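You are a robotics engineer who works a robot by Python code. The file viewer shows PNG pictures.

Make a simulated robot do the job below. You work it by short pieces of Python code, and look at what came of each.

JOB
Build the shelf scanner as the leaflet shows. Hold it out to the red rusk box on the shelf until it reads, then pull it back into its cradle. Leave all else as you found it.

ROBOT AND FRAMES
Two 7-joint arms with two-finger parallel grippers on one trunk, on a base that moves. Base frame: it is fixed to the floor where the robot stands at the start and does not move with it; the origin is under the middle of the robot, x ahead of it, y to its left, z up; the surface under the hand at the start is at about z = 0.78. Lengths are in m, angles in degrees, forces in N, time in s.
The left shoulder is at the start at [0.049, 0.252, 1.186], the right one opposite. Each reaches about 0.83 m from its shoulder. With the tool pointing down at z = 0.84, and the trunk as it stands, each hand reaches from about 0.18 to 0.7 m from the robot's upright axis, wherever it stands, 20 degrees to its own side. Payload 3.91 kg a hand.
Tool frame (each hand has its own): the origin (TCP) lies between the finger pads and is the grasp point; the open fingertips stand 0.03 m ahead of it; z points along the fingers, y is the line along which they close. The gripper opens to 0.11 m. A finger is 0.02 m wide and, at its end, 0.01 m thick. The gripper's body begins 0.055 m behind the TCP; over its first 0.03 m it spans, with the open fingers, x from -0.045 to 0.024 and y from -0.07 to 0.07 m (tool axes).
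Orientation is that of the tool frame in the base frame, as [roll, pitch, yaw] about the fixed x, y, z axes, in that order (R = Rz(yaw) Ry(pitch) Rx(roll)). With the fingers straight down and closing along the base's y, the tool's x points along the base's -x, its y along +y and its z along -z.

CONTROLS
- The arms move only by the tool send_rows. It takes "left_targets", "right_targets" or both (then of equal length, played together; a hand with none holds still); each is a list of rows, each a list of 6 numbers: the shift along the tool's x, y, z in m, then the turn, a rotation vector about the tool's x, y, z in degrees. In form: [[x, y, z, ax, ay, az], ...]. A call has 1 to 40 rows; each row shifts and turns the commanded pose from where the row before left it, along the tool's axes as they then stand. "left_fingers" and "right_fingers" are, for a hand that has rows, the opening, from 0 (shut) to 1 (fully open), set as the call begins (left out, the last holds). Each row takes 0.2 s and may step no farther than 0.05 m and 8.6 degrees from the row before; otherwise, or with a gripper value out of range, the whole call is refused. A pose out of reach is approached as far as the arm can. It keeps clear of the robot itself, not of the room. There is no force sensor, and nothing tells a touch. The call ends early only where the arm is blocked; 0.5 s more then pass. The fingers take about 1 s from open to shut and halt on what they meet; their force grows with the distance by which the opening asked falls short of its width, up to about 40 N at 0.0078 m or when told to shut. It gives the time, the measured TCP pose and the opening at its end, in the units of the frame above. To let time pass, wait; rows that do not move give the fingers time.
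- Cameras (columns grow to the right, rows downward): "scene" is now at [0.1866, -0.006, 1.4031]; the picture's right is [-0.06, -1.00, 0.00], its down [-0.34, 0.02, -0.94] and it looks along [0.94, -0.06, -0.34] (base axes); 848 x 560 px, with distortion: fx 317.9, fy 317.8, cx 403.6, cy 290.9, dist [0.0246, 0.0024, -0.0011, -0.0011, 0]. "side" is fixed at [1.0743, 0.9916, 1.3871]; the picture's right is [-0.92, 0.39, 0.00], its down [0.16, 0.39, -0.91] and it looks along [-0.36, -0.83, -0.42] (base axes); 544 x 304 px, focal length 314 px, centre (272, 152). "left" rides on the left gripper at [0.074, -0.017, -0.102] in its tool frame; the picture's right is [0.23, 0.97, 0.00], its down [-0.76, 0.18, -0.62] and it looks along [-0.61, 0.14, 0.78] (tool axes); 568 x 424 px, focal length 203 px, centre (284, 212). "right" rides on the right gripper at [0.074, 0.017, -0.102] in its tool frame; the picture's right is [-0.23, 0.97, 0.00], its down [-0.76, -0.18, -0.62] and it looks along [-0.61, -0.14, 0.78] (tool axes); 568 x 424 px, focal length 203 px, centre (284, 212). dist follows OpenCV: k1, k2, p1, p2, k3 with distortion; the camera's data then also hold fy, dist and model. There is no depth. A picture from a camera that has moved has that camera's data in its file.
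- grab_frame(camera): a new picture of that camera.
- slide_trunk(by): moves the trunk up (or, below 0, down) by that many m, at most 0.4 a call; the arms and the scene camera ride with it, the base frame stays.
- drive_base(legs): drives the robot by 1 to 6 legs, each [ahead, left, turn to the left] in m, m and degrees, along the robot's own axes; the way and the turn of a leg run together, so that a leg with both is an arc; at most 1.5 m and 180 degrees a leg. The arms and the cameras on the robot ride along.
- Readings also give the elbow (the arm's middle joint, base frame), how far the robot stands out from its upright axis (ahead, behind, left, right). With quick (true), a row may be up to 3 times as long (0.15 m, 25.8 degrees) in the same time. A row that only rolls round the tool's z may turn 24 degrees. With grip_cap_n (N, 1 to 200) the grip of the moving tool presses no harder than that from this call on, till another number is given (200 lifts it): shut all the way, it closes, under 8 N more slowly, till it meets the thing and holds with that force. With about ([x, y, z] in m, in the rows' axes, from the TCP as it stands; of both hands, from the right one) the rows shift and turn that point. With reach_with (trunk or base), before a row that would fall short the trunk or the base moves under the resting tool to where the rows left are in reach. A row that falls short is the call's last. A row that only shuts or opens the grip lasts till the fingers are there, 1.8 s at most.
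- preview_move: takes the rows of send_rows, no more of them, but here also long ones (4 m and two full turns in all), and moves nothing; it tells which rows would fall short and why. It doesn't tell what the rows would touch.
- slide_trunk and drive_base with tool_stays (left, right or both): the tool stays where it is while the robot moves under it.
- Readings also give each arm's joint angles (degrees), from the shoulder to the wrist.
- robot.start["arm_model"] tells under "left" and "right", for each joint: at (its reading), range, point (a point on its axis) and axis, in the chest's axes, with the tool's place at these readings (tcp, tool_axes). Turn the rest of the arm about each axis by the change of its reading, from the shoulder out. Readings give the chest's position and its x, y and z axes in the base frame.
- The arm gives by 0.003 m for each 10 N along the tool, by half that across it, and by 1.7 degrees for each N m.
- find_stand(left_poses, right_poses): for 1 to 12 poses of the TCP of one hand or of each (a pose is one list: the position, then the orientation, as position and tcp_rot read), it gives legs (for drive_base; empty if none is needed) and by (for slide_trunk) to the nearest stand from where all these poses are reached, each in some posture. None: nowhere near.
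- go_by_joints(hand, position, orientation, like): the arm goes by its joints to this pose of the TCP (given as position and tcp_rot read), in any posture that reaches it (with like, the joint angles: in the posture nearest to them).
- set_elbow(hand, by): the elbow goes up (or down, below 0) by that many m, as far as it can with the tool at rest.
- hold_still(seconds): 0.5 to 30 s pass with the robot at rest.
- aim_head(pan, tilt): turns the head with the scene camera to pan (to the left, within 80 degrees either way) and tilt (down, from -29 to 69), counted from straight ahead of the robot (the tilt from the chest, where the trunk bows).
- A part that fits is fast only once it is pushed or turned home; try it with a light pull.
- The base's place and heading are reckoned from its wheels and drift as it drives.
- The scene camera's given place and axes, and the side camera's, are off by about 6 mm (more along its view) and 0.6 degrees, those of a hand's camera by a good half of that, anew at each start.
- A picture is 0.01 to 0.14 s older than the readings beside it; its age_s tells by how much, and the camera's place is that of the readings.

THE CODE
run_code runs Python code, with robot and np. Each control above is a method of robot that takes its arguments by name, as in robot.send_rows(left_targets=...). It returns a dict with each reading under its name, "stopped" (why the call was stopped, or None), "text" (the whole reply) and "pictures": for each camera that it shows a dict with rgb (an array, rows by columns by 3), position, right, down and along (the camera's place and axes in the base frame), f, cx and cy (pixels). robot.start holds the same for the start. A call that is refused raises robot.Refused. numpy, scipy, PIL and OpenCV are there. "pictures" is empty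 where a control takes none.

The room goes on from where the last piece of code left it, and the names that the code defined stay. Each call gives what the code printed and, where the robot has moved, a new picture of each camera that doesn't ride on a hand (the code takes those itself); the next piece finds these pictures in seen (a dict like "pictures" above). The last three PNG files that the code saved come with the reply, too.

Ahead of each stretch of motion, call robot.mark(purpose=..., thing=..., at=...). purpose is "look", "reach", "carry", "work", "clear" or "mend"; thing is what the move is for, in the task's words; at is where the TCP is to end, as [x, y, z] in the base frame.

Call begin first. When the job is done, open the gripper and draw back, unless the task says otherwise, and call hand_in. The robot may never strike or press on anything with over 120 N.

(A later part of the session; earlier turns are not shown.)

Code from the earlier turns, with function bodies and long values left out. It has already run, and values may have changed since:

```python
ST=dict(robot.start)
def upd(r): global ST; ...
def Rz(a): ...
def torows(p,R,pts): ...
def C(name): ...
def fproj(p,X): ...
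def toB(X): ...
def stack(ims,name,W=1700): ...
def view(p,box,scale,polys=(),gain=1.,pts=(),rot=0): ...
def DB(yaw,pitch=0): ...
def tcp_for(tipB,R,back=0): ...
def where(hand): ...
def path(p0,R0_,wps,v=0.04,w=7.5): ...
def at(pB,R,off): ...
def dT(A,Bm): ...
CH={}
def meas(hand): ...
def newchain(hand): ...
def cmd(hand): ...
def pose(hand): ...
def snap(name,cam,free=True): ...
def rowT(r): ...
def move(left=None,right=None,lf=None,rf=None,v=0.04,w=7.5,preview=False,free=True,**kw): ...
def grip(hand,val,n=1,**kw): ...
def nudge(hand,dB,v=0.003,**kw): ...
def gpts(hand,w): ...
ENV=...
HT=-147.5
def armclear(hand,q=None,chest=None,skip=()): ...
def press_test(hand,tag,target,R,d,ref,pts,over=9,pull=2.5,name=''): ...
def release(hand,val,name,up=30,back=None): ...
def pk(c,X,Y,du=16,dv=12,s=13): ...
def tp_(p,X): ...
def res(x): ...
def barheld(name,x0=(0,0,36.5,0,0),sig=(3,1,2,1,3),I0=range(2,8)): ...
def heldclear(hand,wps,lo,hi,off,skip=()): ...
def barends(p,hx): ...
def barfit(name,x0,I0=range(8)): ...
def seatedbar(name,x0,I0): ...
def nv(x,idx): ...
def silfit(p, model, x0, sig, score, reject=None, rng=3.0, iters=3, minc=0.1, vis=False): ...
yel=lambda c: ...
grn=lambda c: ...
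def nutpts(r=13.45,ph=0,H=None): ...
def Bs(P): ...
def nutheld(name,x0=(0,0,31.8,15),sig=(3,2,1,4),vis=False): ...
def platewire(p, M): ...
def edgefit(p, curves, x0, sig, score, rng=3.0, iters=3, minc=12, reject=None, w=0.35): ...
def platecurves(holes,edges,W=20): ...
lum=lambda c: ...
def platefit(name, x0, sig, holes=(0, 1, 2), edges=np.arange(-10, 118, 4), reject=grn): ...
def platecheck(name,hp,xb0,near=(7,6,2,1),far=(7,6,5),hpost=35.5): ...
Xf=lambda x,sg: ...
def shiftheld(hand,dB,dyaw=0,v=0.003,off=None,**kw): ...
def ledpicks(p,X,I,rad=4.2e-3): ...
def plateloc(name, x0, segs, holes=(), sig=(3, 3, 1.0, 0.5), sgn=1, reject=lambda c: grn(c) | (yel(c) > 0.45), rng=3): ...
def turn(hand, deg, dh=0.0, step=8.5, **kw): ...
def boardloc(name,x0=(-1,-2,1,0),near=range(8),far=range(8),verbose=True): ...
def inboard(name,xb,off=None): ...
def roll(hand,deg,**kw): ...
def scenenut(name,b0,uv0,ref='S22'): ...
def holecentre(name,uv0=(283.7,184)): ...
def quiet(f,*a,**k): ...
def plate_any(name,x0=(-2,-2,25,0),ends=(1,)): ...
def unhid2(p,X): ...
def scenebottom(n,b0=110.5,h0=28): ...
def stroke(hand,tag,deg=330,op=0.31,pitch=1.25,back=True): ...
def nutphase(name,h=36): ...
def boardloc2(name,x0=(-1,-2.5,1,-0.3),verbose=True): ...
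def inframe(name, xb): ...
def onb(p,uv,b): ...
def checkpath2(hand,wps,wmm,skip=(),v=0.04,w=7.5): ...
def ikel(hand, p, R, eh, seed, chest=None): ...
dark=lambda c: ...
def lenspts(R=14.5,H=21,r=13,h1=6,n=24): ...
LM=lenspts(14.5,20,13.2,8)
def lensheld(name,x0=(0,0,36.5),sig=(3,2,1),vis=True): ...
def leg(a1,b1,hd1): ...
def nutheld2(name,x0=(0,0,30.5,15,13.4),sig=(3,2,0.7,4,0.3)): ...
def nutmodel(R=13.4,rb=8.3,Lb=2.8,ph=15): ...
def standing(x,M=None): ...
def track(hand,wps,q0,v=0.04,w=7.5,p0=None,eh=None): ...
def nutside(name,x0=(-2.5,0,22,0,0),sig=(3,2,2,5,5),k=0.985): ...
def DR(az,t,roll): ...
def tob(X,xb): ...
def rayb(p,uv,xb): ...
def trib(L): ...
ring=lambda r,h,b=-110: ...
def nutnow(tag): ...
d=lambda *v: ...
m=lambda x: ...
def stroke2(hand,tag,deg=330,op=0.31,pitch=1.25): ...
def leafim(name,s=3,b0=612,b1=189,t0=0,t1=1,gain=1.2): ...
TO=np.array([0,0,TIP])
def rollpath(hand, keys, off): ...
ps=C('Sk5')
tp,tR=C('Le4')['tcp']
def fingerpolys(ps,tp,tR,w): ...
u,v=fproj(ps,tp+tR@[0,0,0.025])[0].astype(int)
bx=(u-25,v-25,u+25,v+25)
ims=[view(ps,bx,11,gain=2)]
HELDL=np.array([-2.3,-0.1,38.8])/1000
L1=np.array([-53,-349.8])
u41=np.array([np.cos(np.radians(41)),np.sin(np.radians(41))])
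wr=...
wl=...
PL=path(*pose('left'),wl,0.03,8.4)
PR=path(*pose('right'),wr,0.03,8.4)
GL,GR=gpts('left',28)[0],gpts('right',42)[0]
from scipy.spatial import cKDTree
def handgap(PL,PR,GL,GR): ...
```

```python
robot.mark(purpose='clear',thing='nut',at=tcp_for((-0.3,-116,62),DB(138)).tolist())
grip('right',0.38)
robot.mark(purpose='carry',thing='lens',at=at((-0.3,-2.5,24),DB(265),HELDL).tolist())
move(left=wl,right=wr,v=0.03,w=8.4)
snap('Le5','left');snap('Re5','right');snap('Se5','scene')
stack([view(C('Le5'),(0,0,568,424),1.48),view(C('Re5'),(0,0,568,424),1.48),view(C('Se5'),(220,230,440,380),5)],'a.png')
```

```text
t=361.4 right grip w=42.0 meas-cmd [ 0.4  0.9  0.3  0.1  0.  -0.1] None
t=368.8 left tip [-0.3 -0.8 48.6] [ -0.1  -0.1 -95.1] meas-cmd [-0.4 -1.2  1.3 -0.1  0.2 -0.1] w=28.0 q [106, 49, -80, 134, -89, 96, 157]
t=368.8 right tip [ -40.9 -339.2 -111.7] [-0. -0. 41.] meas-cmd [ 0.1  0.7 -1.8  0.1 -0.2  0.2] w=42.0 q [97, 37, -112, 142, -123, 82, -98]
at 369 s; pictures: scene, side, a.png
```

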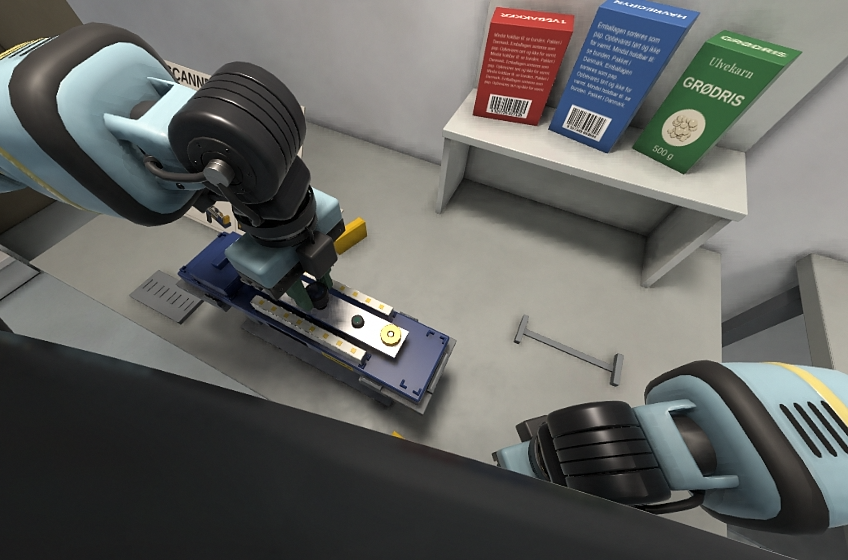

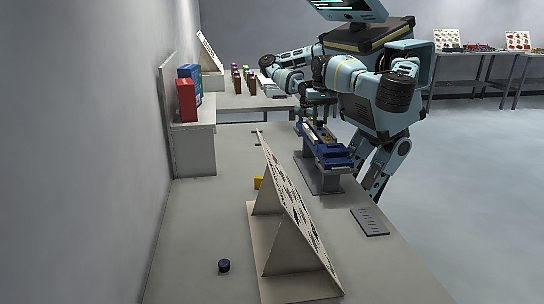

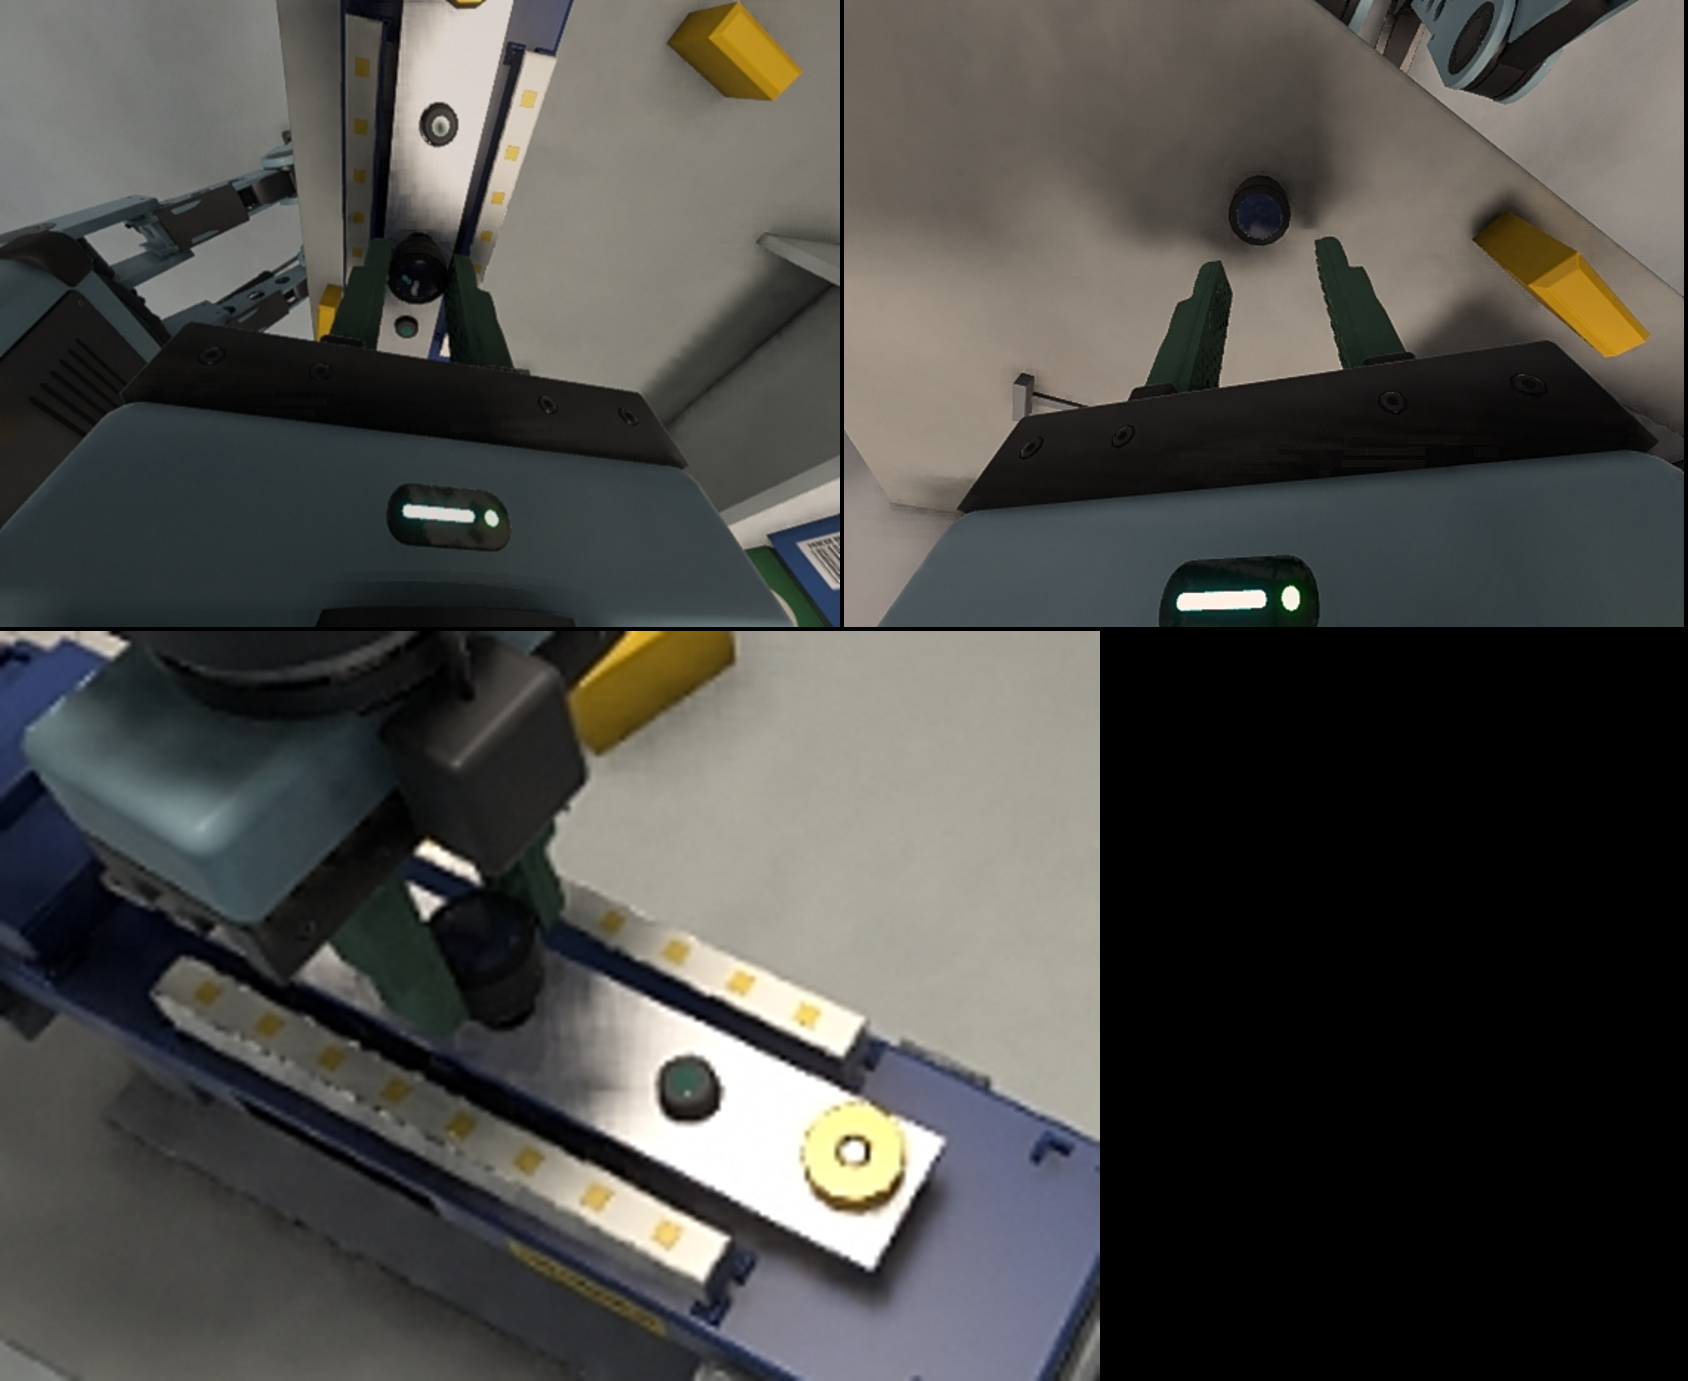

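```python
xb=boardloc2('Le5',(0,-2.5,1,-0.9));p=C('Le5');tp,tR=p['tcp'];print('lens bottom',np.round(tob(tp+tR@HELDL,xb),2))
xs=boardloc('Se5',(0.6,-2,-0.5,-0.9),near=range(8),far=range(4));ps=C('Se5')
c=tob(tp+tR@HELDL,xb)
ms=lambda x:Bs((LM+x)@Rz(xs[3]).T+xs[:3])
pl=[fproj(ps,ms(c))[[*range(k,k+24),k]] for k in(0,24,48)]
pb=[fproj(ps,Bs(ring(8,h,b)@Rz(xs[3]).T+xs[:3])) for h in(24,29) for b in(0,-60)]
ph=[fproj(p,Bs(ring(8,h,b)@Rz(xb[3]).T+xb[:3])) for h in(24,29) for b in(60,-60)]
pr=C('Re5');x1,O=silfit(pr,lambda x:Bs(LM+x),(*L1,HT),(5,5,1.0),dark,grn,minc=0.25,vis=True)
uv=fproj(pr,Bs(LM+x1));u,v=uv.mean(0).astype(int)
stack([view(ps,(295,270,375,335),8,gain=2.2),view(ps,(295,270,375,335),8,polys=pl+pb,gain=2.2),view(p,(255,60,325,240),4,polys=ph,gain=1.5),view(pr,(u-35,v-35,u+35,v+35),9,polys=[uv[[*range(k,k+24),k]] for k in(0,24,48)],gain=2.5,pts=O)],'a.png')
```

```text
Le5 board [ 0.73 -2.73  1.33 -0.73] [3, 4, 5, 6, 7] [4, 5, 6, 7] med 0.07
lens bottom [-1.39 -0.52 37.6 ]
Se5 board [ 0.75 -1.6  -0.83 -0.88] 8 4 med 0.06
sil [ -55.95 -352.97 -145.24] 74 rms 0.26
at 369 s; pictures: a.png
```

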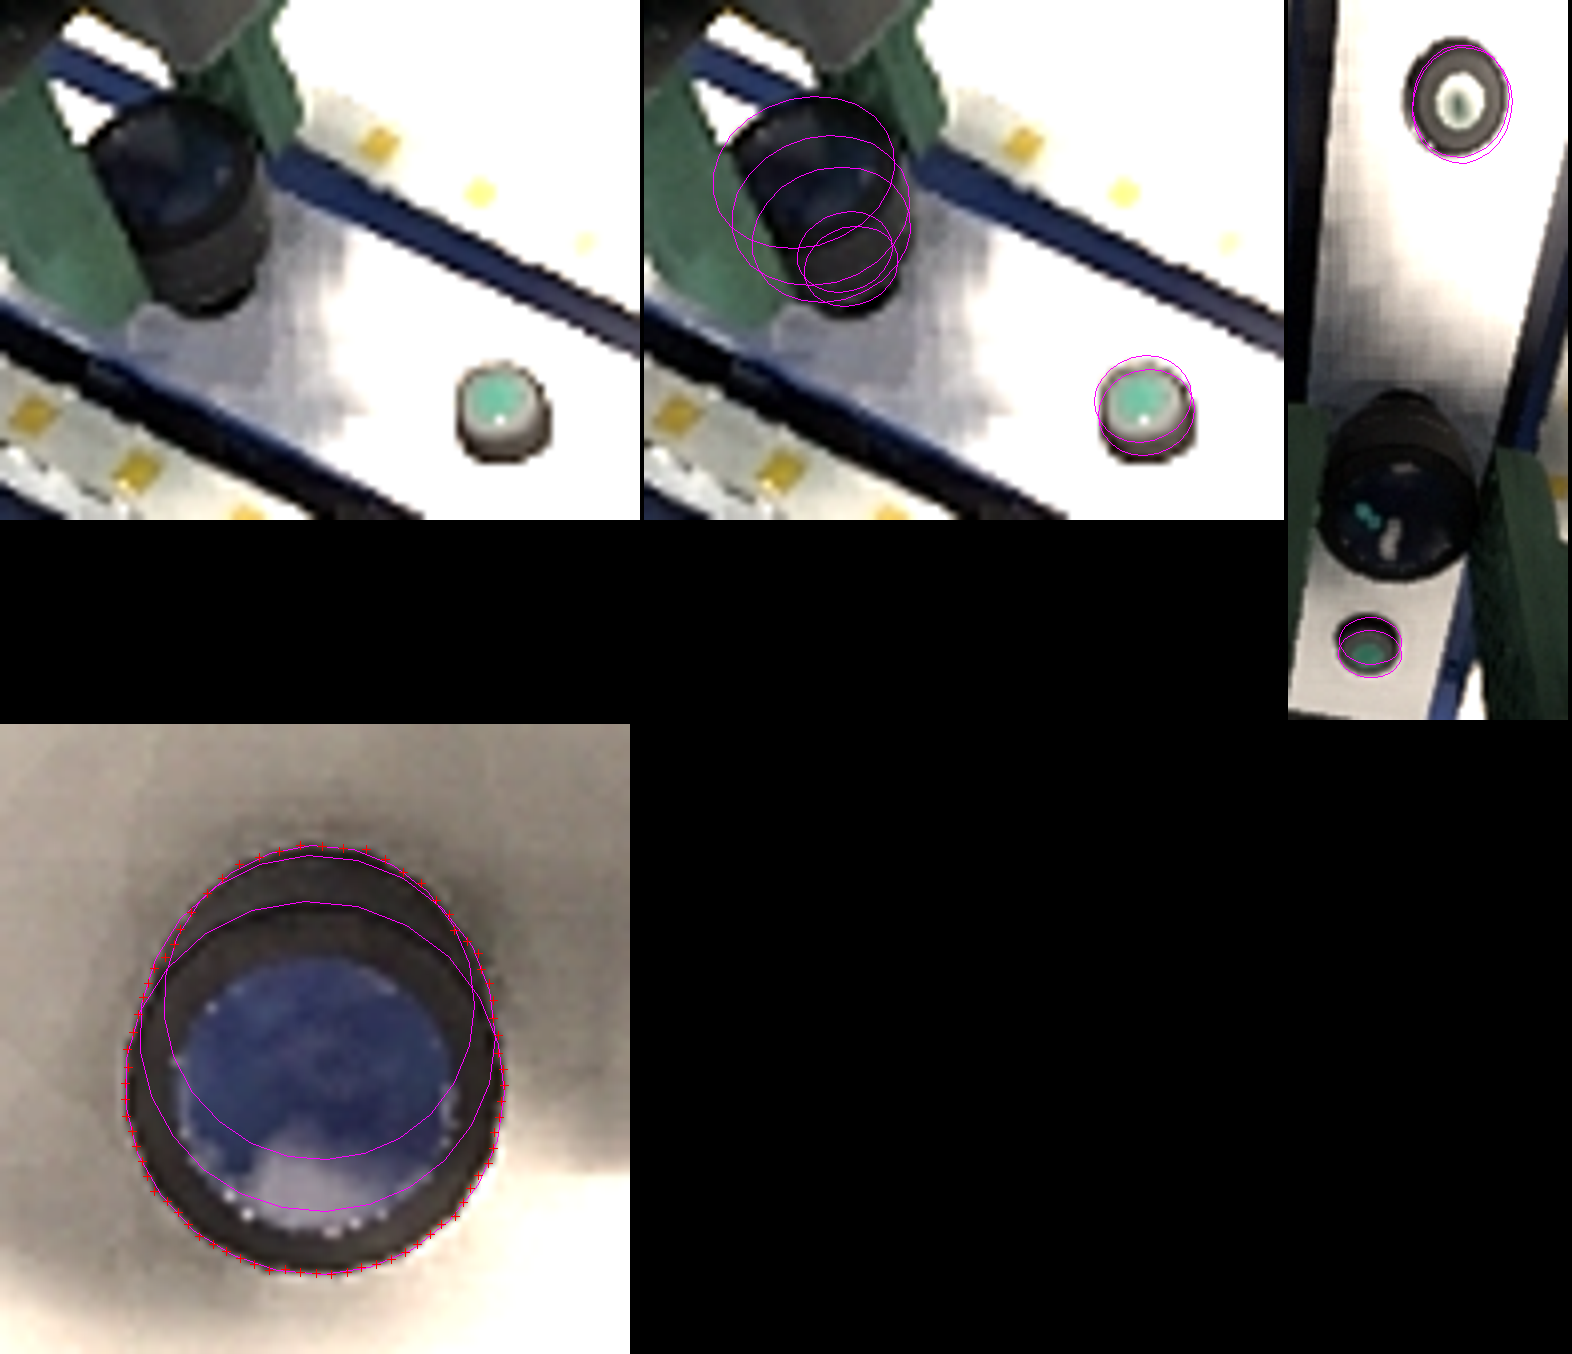

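```python
L1=np.array([-55.4,-352.4]);off_r=toB(C('Re5')['tcp'][0])-toB(pose('right')[0]);print(off_r)
pl,Rl=pose('left');Rr=DB(41)
robot.mark(purpose='reach',thing='lens',at=at((*L1,HT+7.5),Rr,TO).tolist())
move(left=[(pl+d(1.2,0.6,-6.3),Rl,0.0016)],right=[(at((*(L1+5*u41),HT+22),Rr,TO),Rr,0.012),(at((*L1,HT+7.5),Rr,TO),Rr,0.008)])
snap('Le6','left');snap('Re6','right');snap('Se6','scene')
def lensnow(hand,n,off,b0,x0=(0.5,-2.5,1,-0.8)):
    p=C(n);xb=boardloc2(n,x0);tp,tR=p['tcp'];c=tob(tp+tR@off,xb);print('lens bottom',np.round(c-[0,b0,0],2));return c
c=lensnow('left','Le6',HELDL,0)
xr=lensheld('Re6')
```

```text
[ 0.0074  0.1682 -0.394 ]
t=370.2 left tip [ 0.8 -0.3 41.8] [ -0.1  -0.1 -95.1] meas-cmd [-0.3 -0.4 -1.5 -0.   0.1 -0.1] w=28.0 q [105, 49, -81, 133, -90, 96, 157]
t=370.2 right tip [ -55.4 -352.4 -140.2] [-0. -0. 41.] meas-cmd [ 0.   0.  -1.2  0.  -0.2 -0.2] w=42.0 q [93, 38, -118, 142, -130, 80, -97]
Le6 board [ 0.76 -3.21  2.   -0.73] [4, 5, 6, 7] [4, 5, 6, 7] med 0.06
lens bottom [-0.36  0.54 29.77]
sil [ 0.59 -0.65 34.93] 77 rms 0.31
at 370 s; pictures: scene, side, a.png
```

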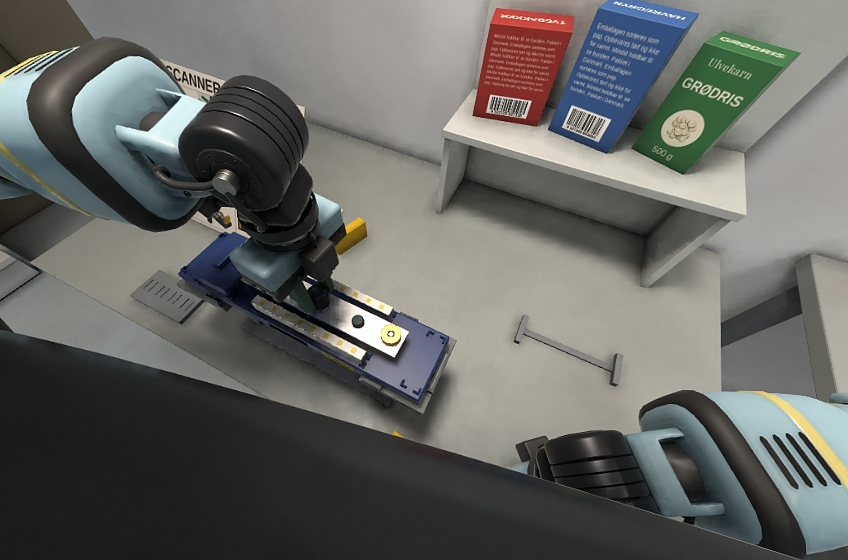

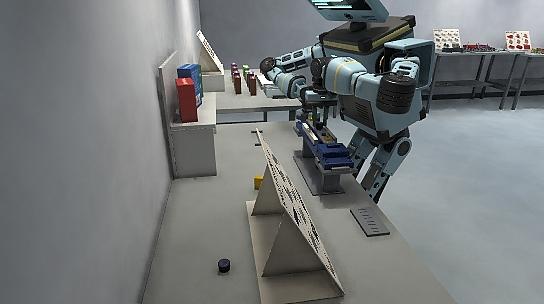

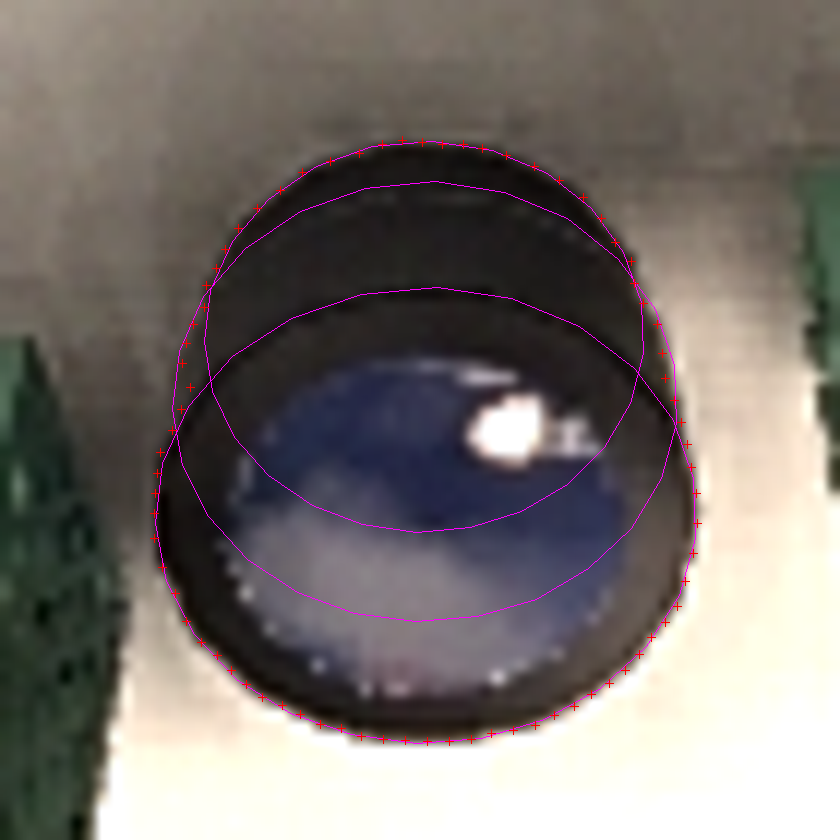

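```python
pl,Rl=pose('left');pr,Rr=pose('right')
robot.mark(purpose='carry',thing='lens',at=(pl+d(0,0,-6)).tolist())
move(left=[(pl+d(0.1,-0.3,-5),Rl,0.0013)],right=[(pr,Rr)],rf=0.0,free=False)
snap('Le7','left',False);snap('Re7','right',False);snap('Se7','scene')
c=lensnow('left','Le7',HELDL,0);xr=lensheld('Re7',vis=False);xl=lensheld('Le7',(-2.3,-0.1,38.8),(3,2,0.3),vis=False)
stack([view(C(n),(295,270,375,335),9,gain=2.2) for n in('Se6','Se7')]+[view(C(n),(240,135,330,220),8,gain=2.5) for n in('Le6','Le7')],'a.png')
```

```text
t=371.3 left tip [ 0.9 -0.6 36.8] [ -0.1  -0.1 -95.1] meas-cmd [-0.9 -0.4  0.   0.1 -0.  -0.1] w=28.0 q [104, 49, -81, 133, -91, 96, 157]
t=371.3 right tip [ -55.4 -352.4 -140.2] [-0. -0. 41.] meas-cmd [-0.6  0.2 -0.9  0.  -0.2  0.2] w=28.3 q [94, 38, -118, 142, -130, 80, -97]
Le7 board [ 0.26 -3.47  1.57 -0.75] [4, 5, 6, 7] [4, 5, 6, 7] med 0.06
lens bottom [-0.59  0.23 25.49]
sil [ 0.67  0.61 35.06] 48 rms 0.18
sil [-2.06 -0.47 38.33] 34 rms 0.34
at 371 s; pictures: scene, side, a.png
```

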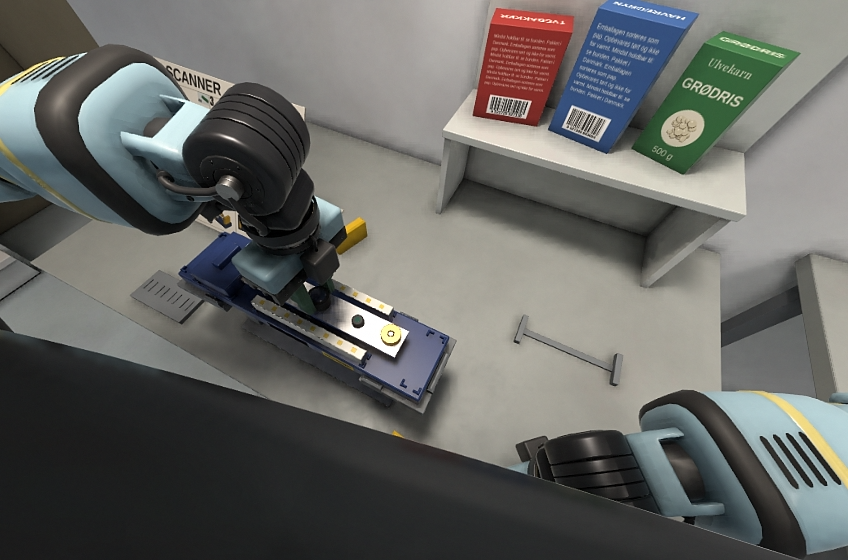

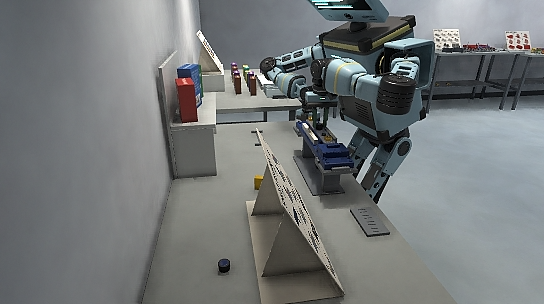

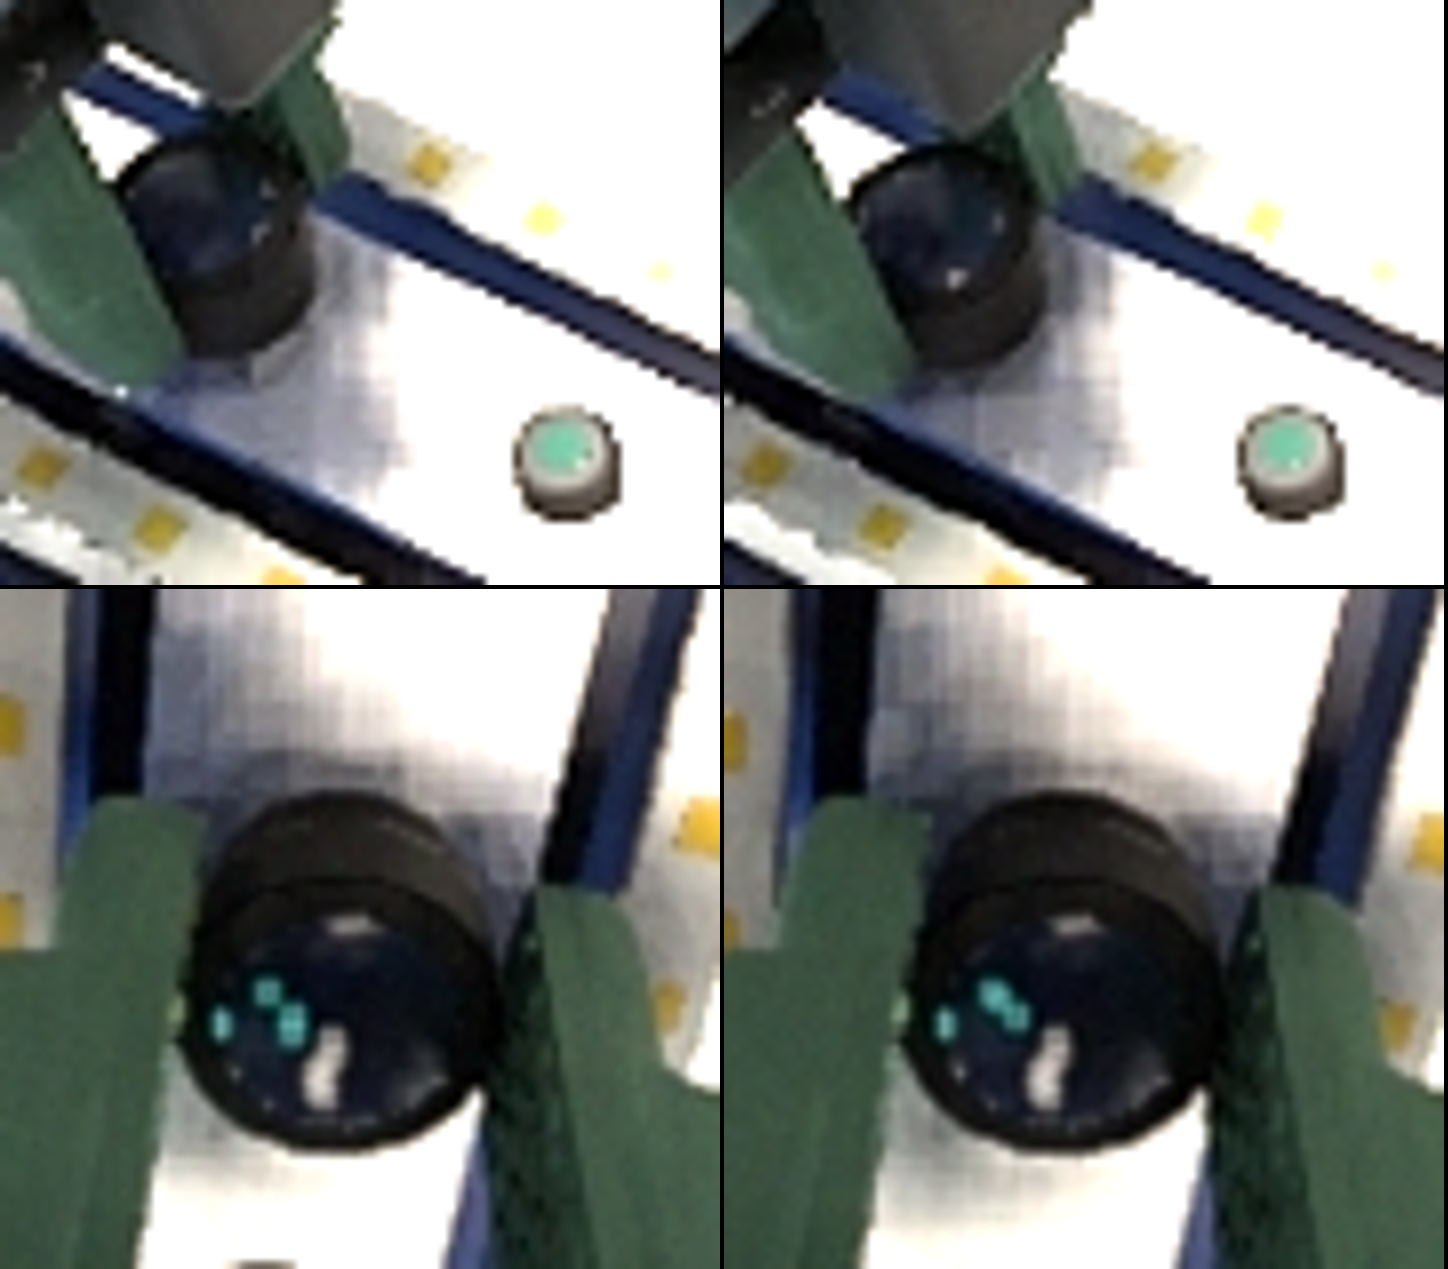

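```python
robot.mark(purpose='work',thing='lens',at=(pose('left')[0]+d(0,0,-4)).tolist())
nudge('left',(0,0,-4),0.002,free=False)
snap('Le8','left',False);snap('Se8','scene')
c=lensnow('left','Le8',HELDL,0);xl=lensheld('Le8',(-2.3,-0.1,38.8),(3,2,0.3),vis=False)
stack([view(C(n),(295,270,375,335),9,gain=2.2) for n in('Se7','Se8')]+[view(C(n),(240,135,330,220),8,gain=2.5) for n in('Le7','Le8')],'a.png')
```

```text
t=372.0 left tip [ 0.9 -0.6 32.8] [ -0.1  -0.1 -95.1] meas-cmd [-1.  -0.4  3.9  0.1 -0.  -0.1] w=28.0 q [104, 49, -81, 133, -91, 96, 156]
Le8 board [ 0.19 -3.51  1.51 -0.75] [4, 5, 6, 7] [4, 5, 6, 7] med 0.07
lens bottom [-0.59  0.24 25.46]
sil [-1.84 -0.33 38.05] 34 rms 0.35
at 372 s; pictures: scene, side, a.png
```

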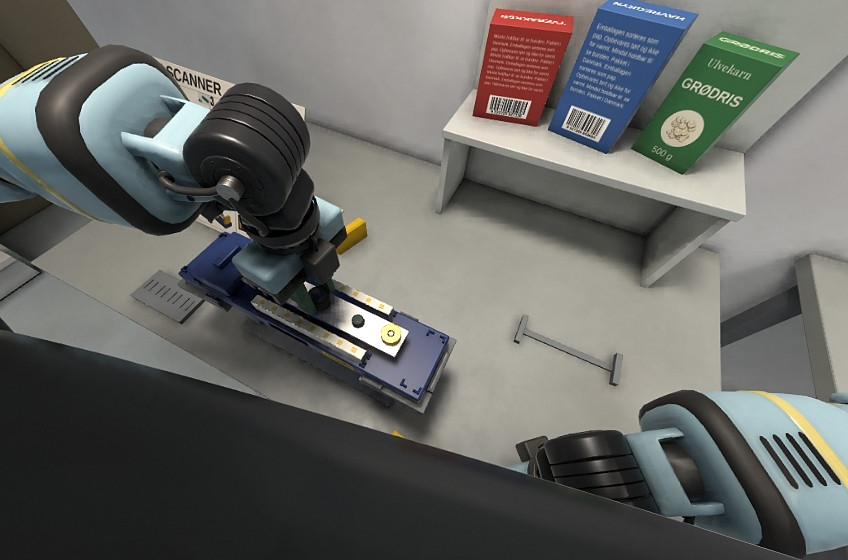

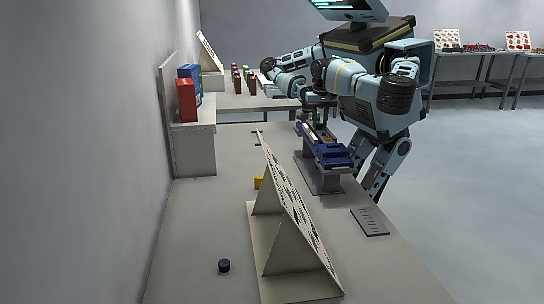

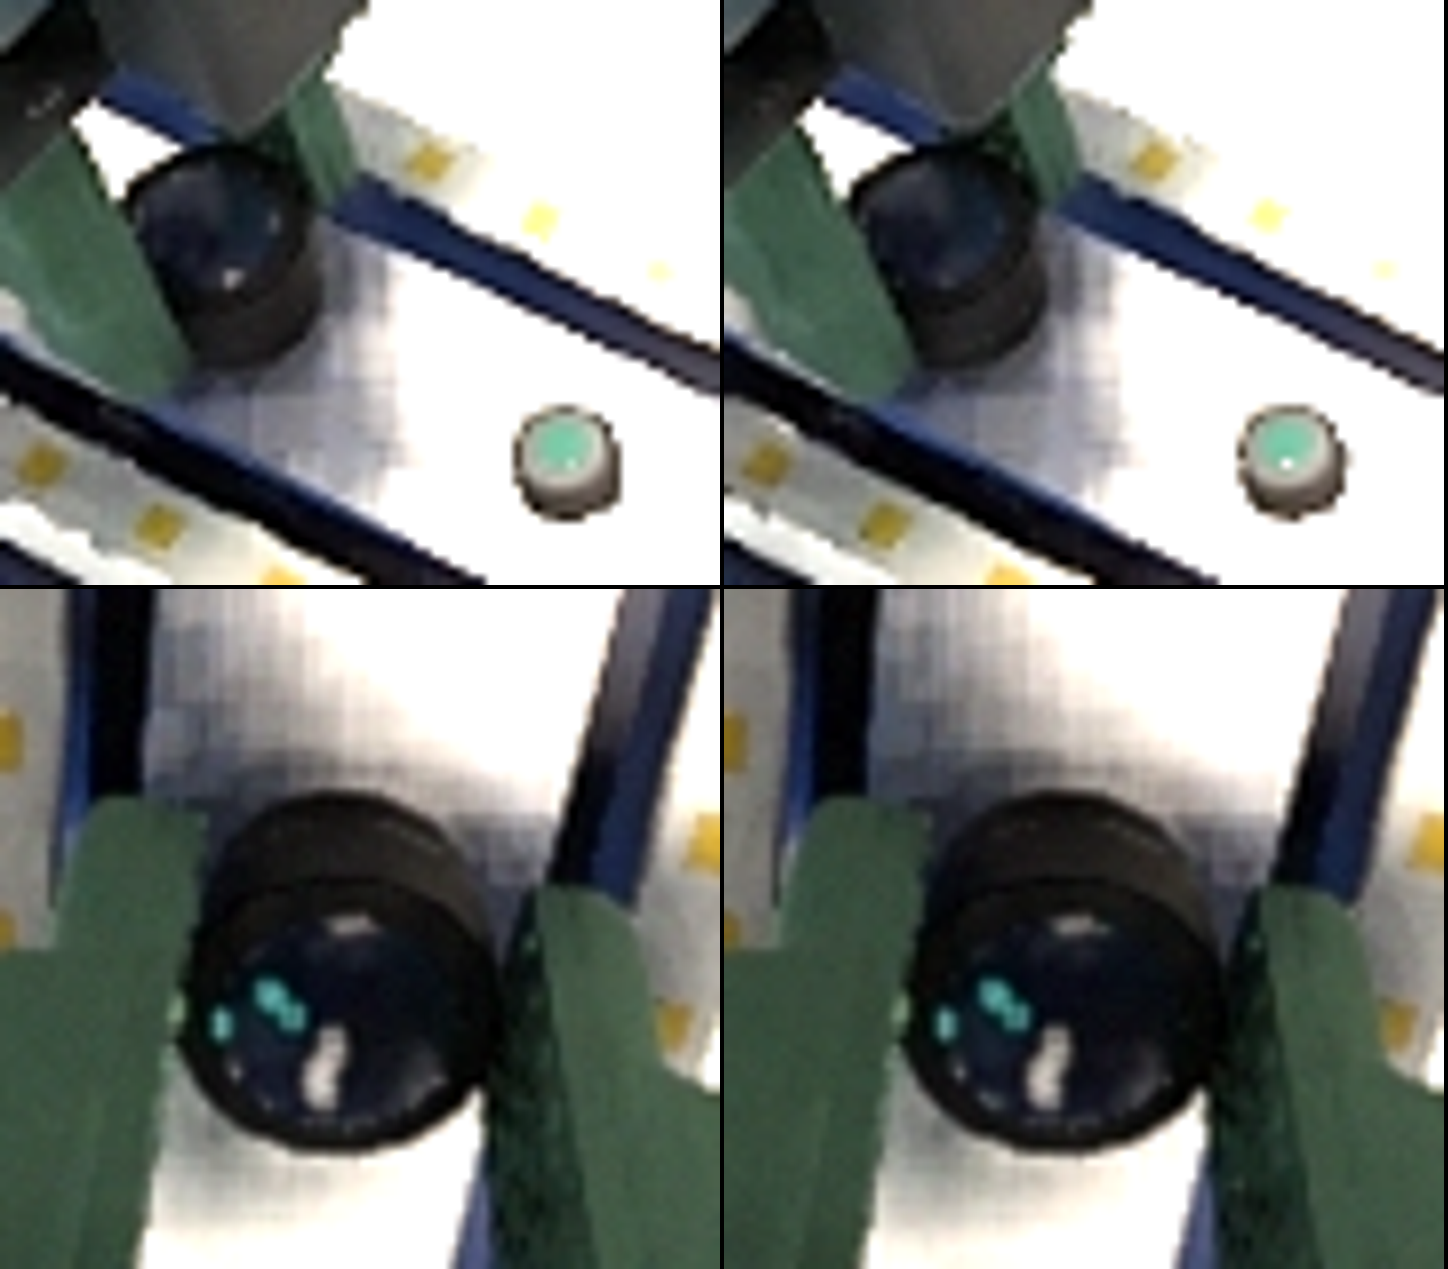

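```python
HELD=HELDL
turn('left',-90,-0.25,step=13,quick=True);snap('Le9','left',False);c=lensnow('left','Le9',HELDL,0)
stack([view(C(n),(0,0,568,424),1.45,gain=1.5) for n in('Le8','Le9')],'a.png')
```

```text
t=373.8 left tip [ 2.9 -3.2 32.6] [ -0.1  -0.1 174.9] meas-cmd [-0.2  0.8  3.4 -0.  -0.2  0.1] w=28.0 q [106, 49, -82, 133, -91, 95, 67]
Le9 board [ 0.54 -1.84  0.73 -0.98] [0, 3, 6, 7] [0, 1, 2, 3, 4, 5, 6, 7] med 0.09
lens bottom [-0.05 -0.29 25.43]
at 374 s; pictures: scene, side, a.png
```

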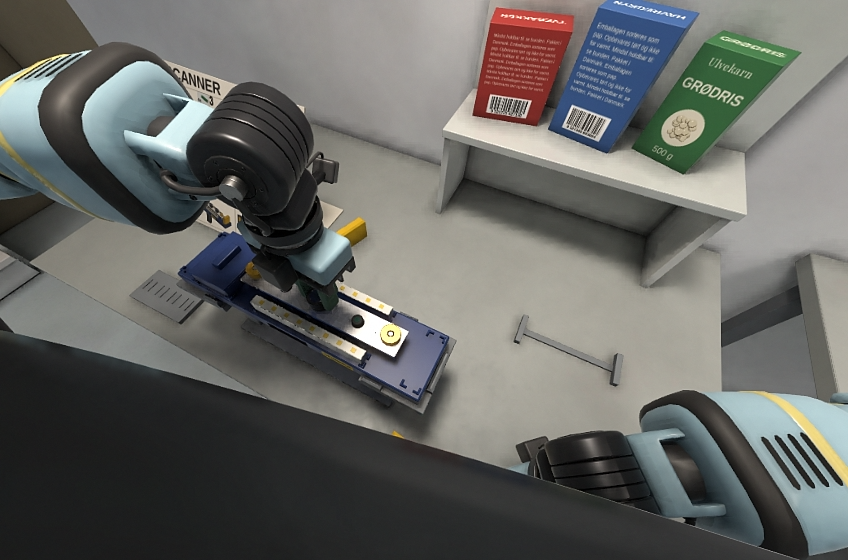

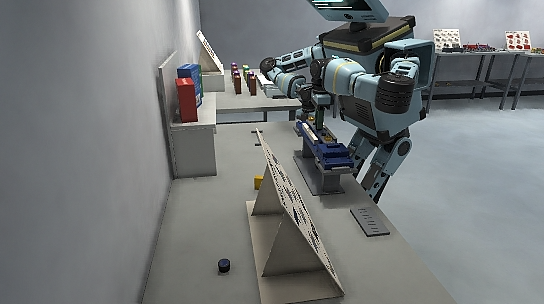

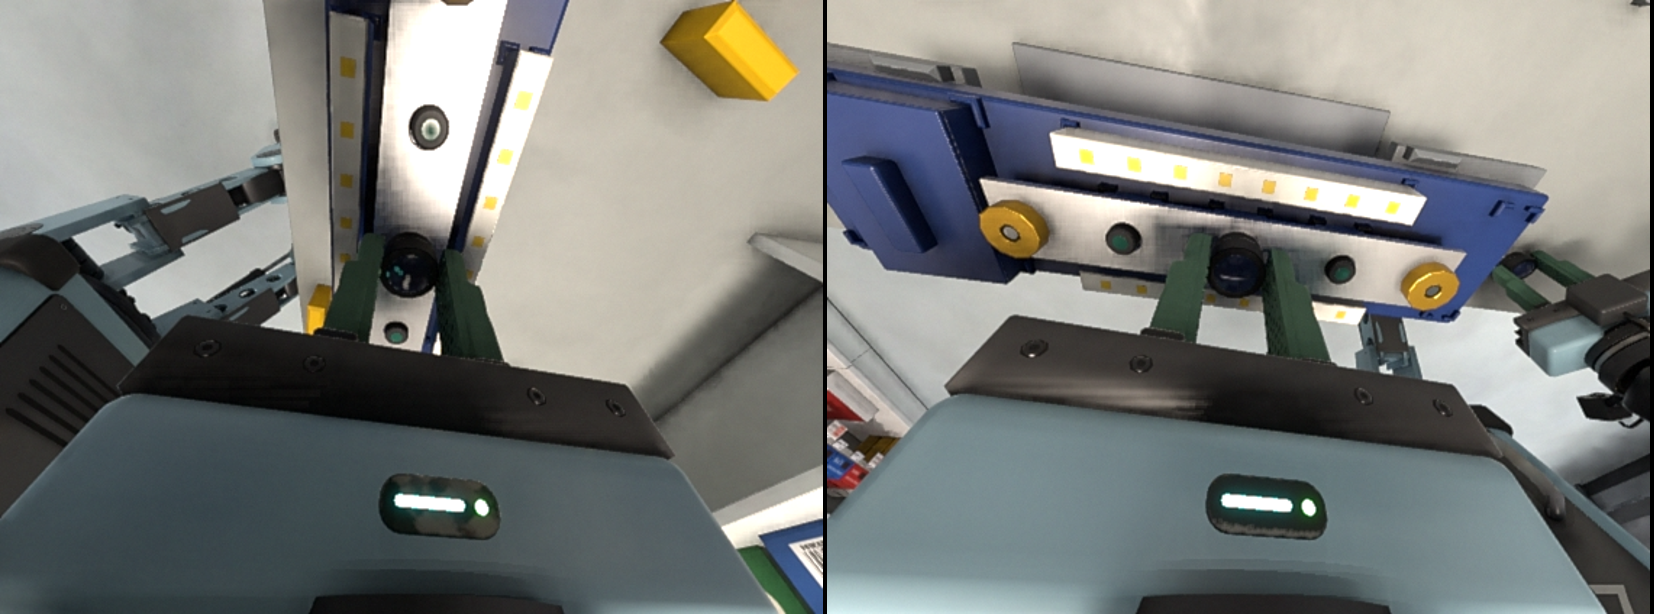

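```python
turn('left',-180,-0.5,step=20,quick=True);snap('Le10','left',False);c=lensnow('left','Le10',HELDL,0)
snap('Se10','scene')
xl=lensheld('Le10',(-2.3,-0.1,38.8),(3,2,0.3),vis=False)
stack([view(C(n),(0,0,568,424),1.45,gain=1.5) for n in('Le9','Le10')]+[view(C(n),(240,135,330,220),8,gain=2.5) for n in('Le9','Le10')],'a.png')
```

```text
t=375.9 left tip [-1.7 -2.6 32.1] [-0.1 -0.1 -5.1] meas-cmd [ 0.  -0.7  4.2  0.1 -0.   0.2] w=28.0 q [107, 49, -84, 134, -91, 94, -112]
Le10 board [ 1.38 -3.24  1.56 -0.84] [0, 1, 2, 3, 4, 5, 6, 7] [0, 1, 3, 4, 7] med 0.12
lens bottom [-0.78 -0.25 24.93]
sil [-1.4  -0.24 37.41] 36 rms 0.64
at 376 s; pictures: scene, side, a.png
```

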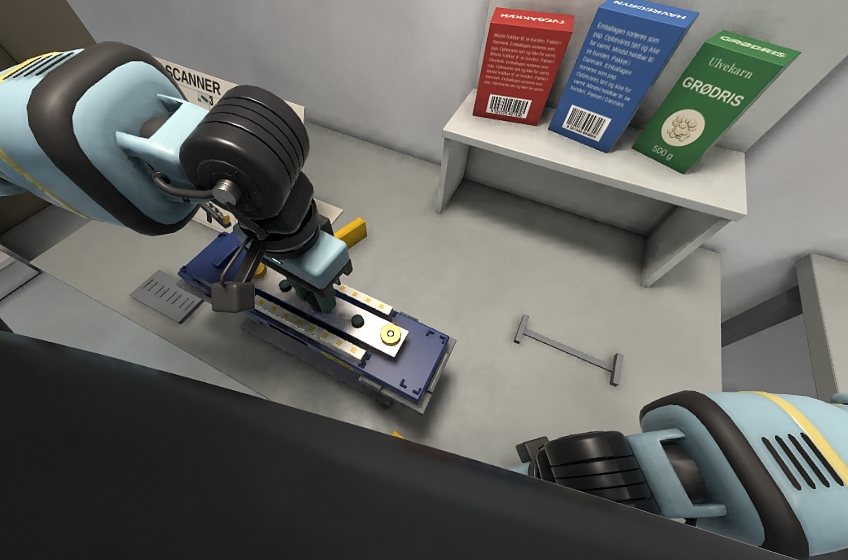

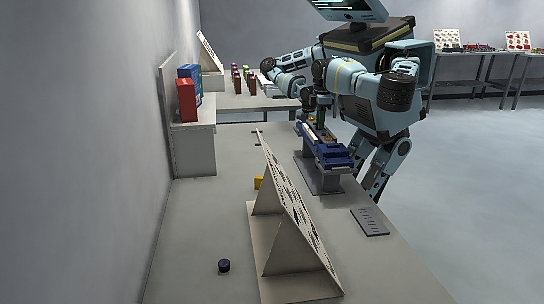

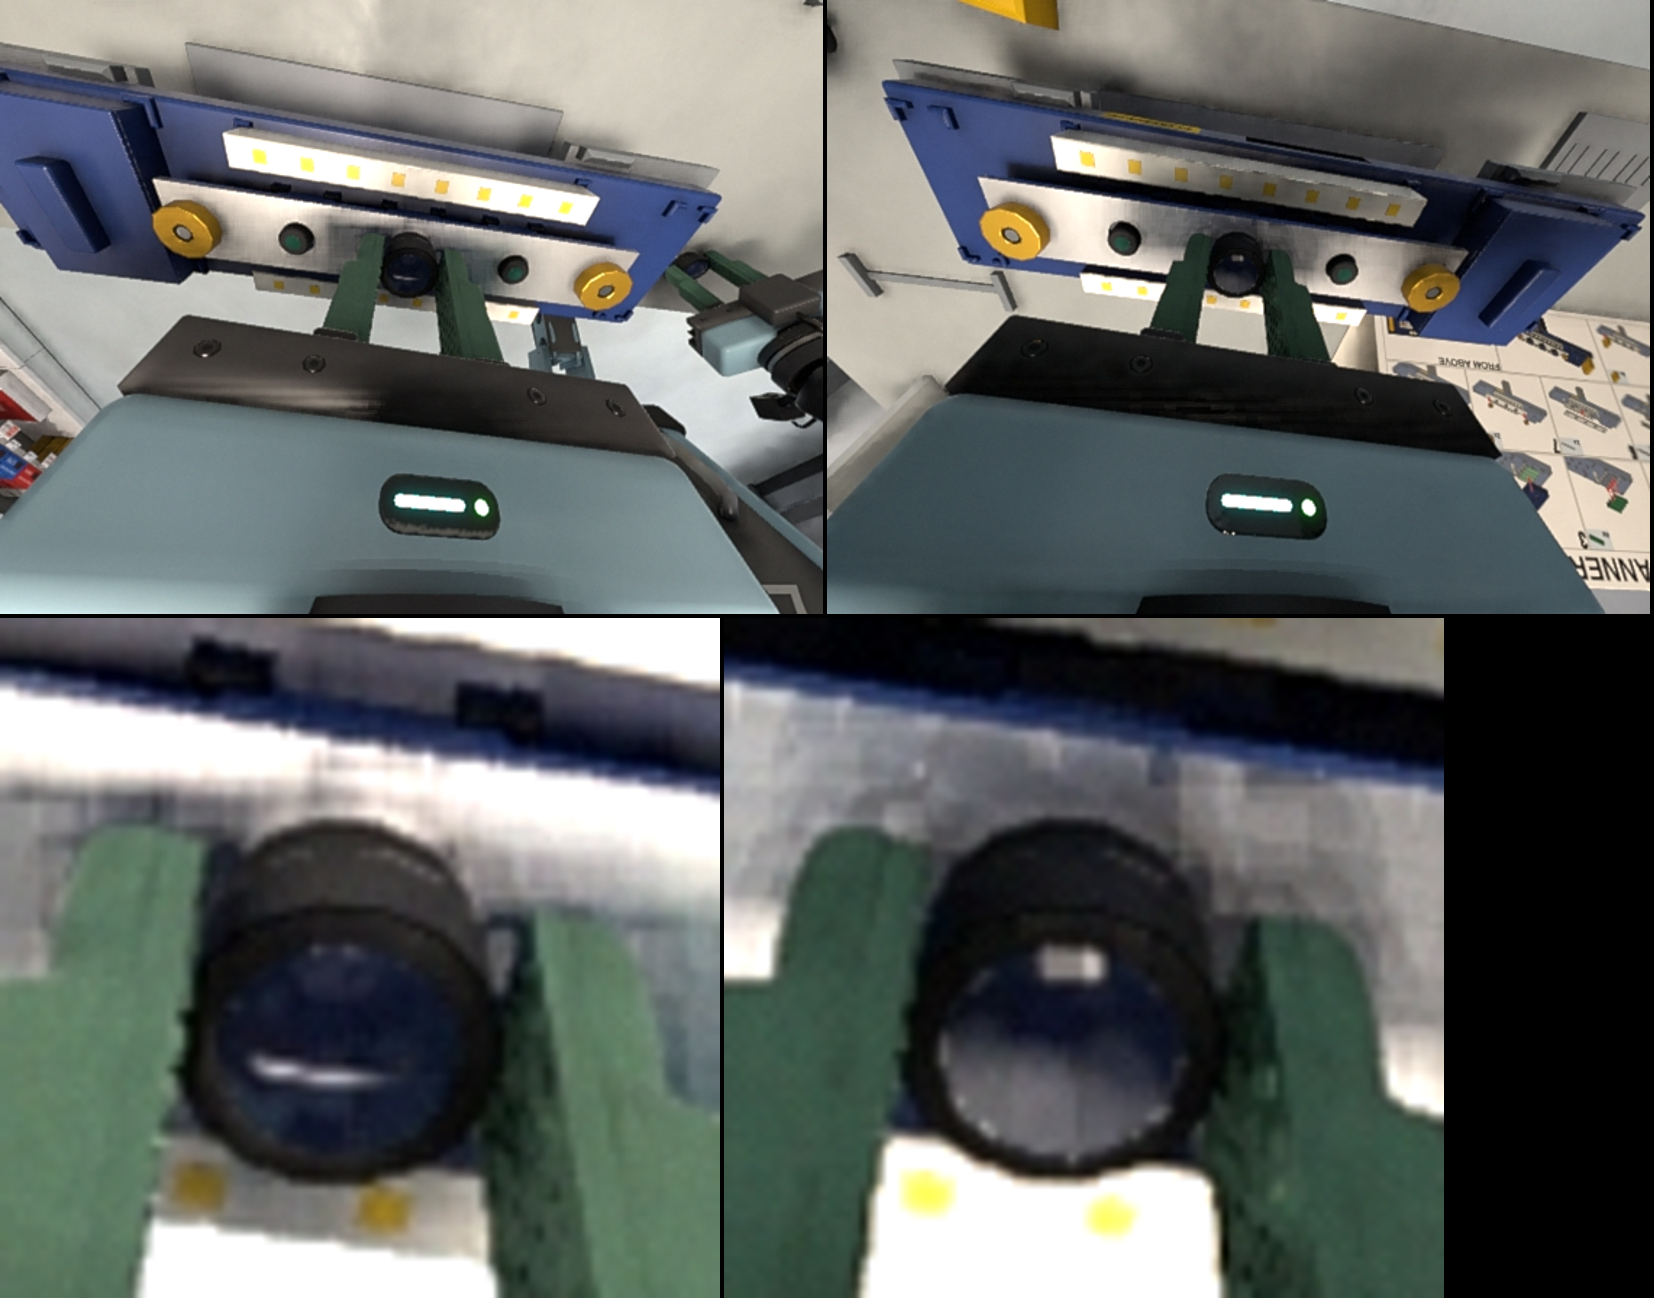

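```python
turn('left',-50,-0.14,step=17,quick=True);snap('Le11','left',False)
nudge('left',(0,0,3.4),0.004,free=False)
grip('left',0.34)
def windback(hand,deg,off0,off1,dh=0.,step=25.4):
    # turn about the part's axis while the axis slides from off0 to off1 in the tool
    p0,R0_=pose(hand);c=p0+R0_@off0;n=int(np.ceil(abs(deg)/step));w=[]
    for i in range(1,n+1):
        R=Rz(deg*i/n)@R0_;w.append((c+[0,0,dh*i/n/1000]-R@(off0+(off1-off0)*i/n),R))
    rows=torows(p0,R0_,w);r=upd(robot.send_rows(**{hand+'_targets':rows},quick=True));ch=CH[hand]
    for row in rows: ch['D']=ch['D']@rowT(row)
    if r['stopped']: print('STOPPED',r['stopped'],r['text'][:500]);newchain(hand)
    print('t=%.1f'%r['clock'],hand,'tip',*where(hand),'meas-cmd',np.round(dT(cmd(hand),meas(hand)),1),'w=%.1f'%(r[hand+'_grip_width']*1000),'q',np.round(r[hand+'_joint angles']).astype(int).tolist())
HELD=np.array([0,0,0.0375])
windback('left',320,HELDL,HELD);snap('Le12','left');snap('Se12','scene')
xl=lensheld('Le12',(0,0,37.5),(3,2,0.5),vis=False);c=lensnow('left','Le12',xl/1000,0)
stack([view(C(n),(295,270,375,335),9,gain=2.2) for n in('Se8','Se12')]+[view(C(n),(240,135,330,220),8,gain=2.5) for n in('Le8','Le12')],'a.png')
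```

```text
t=377.1 left tip [-0.7 -0.9 31.9] [ -0.1  -0.1 -55.1] meas-cmd [-0.9 -0.1  3.9 -0.  -0.1 -0. ] w=28.0 q [107, 50, -84, 134, -91, 94, -163]
t=377.6 left tip [-0.7 -0.9 35.3] [ -0.1  -0.1 -55.1] meas-cmd [-0.9 -0.1  0.5 -0.  -0.1 -0.1] w=28.0 q [107, 50, -84, 134, -91, 94, -163]
t=378.2 left grip w=37.3 meas-cmd [-1.  -0.1  0.7 -0.  -0.1 -0.1] None
t=381.2 left tip [ 0.6 -2.9 34. ] [ -0.1  -0.1 -95.1] meas-cmd [-0.   0.5 -0.3 -0.2 -0.2  0.1] w=37.3 q [105, 49, -82, 134, -91, 95, 157]
sil [ 0.69 -0.82 35.4 ] 56 rms 0.42
Le12 board [ 0.66 -3.24  1.42 -0.81] [4, 5, 6, 7] [4, 5, 6, 7] med 0.05
lens bottom [-0.84  1.18 26.14]
at 381 s; pictures: scene, side, a.png
```

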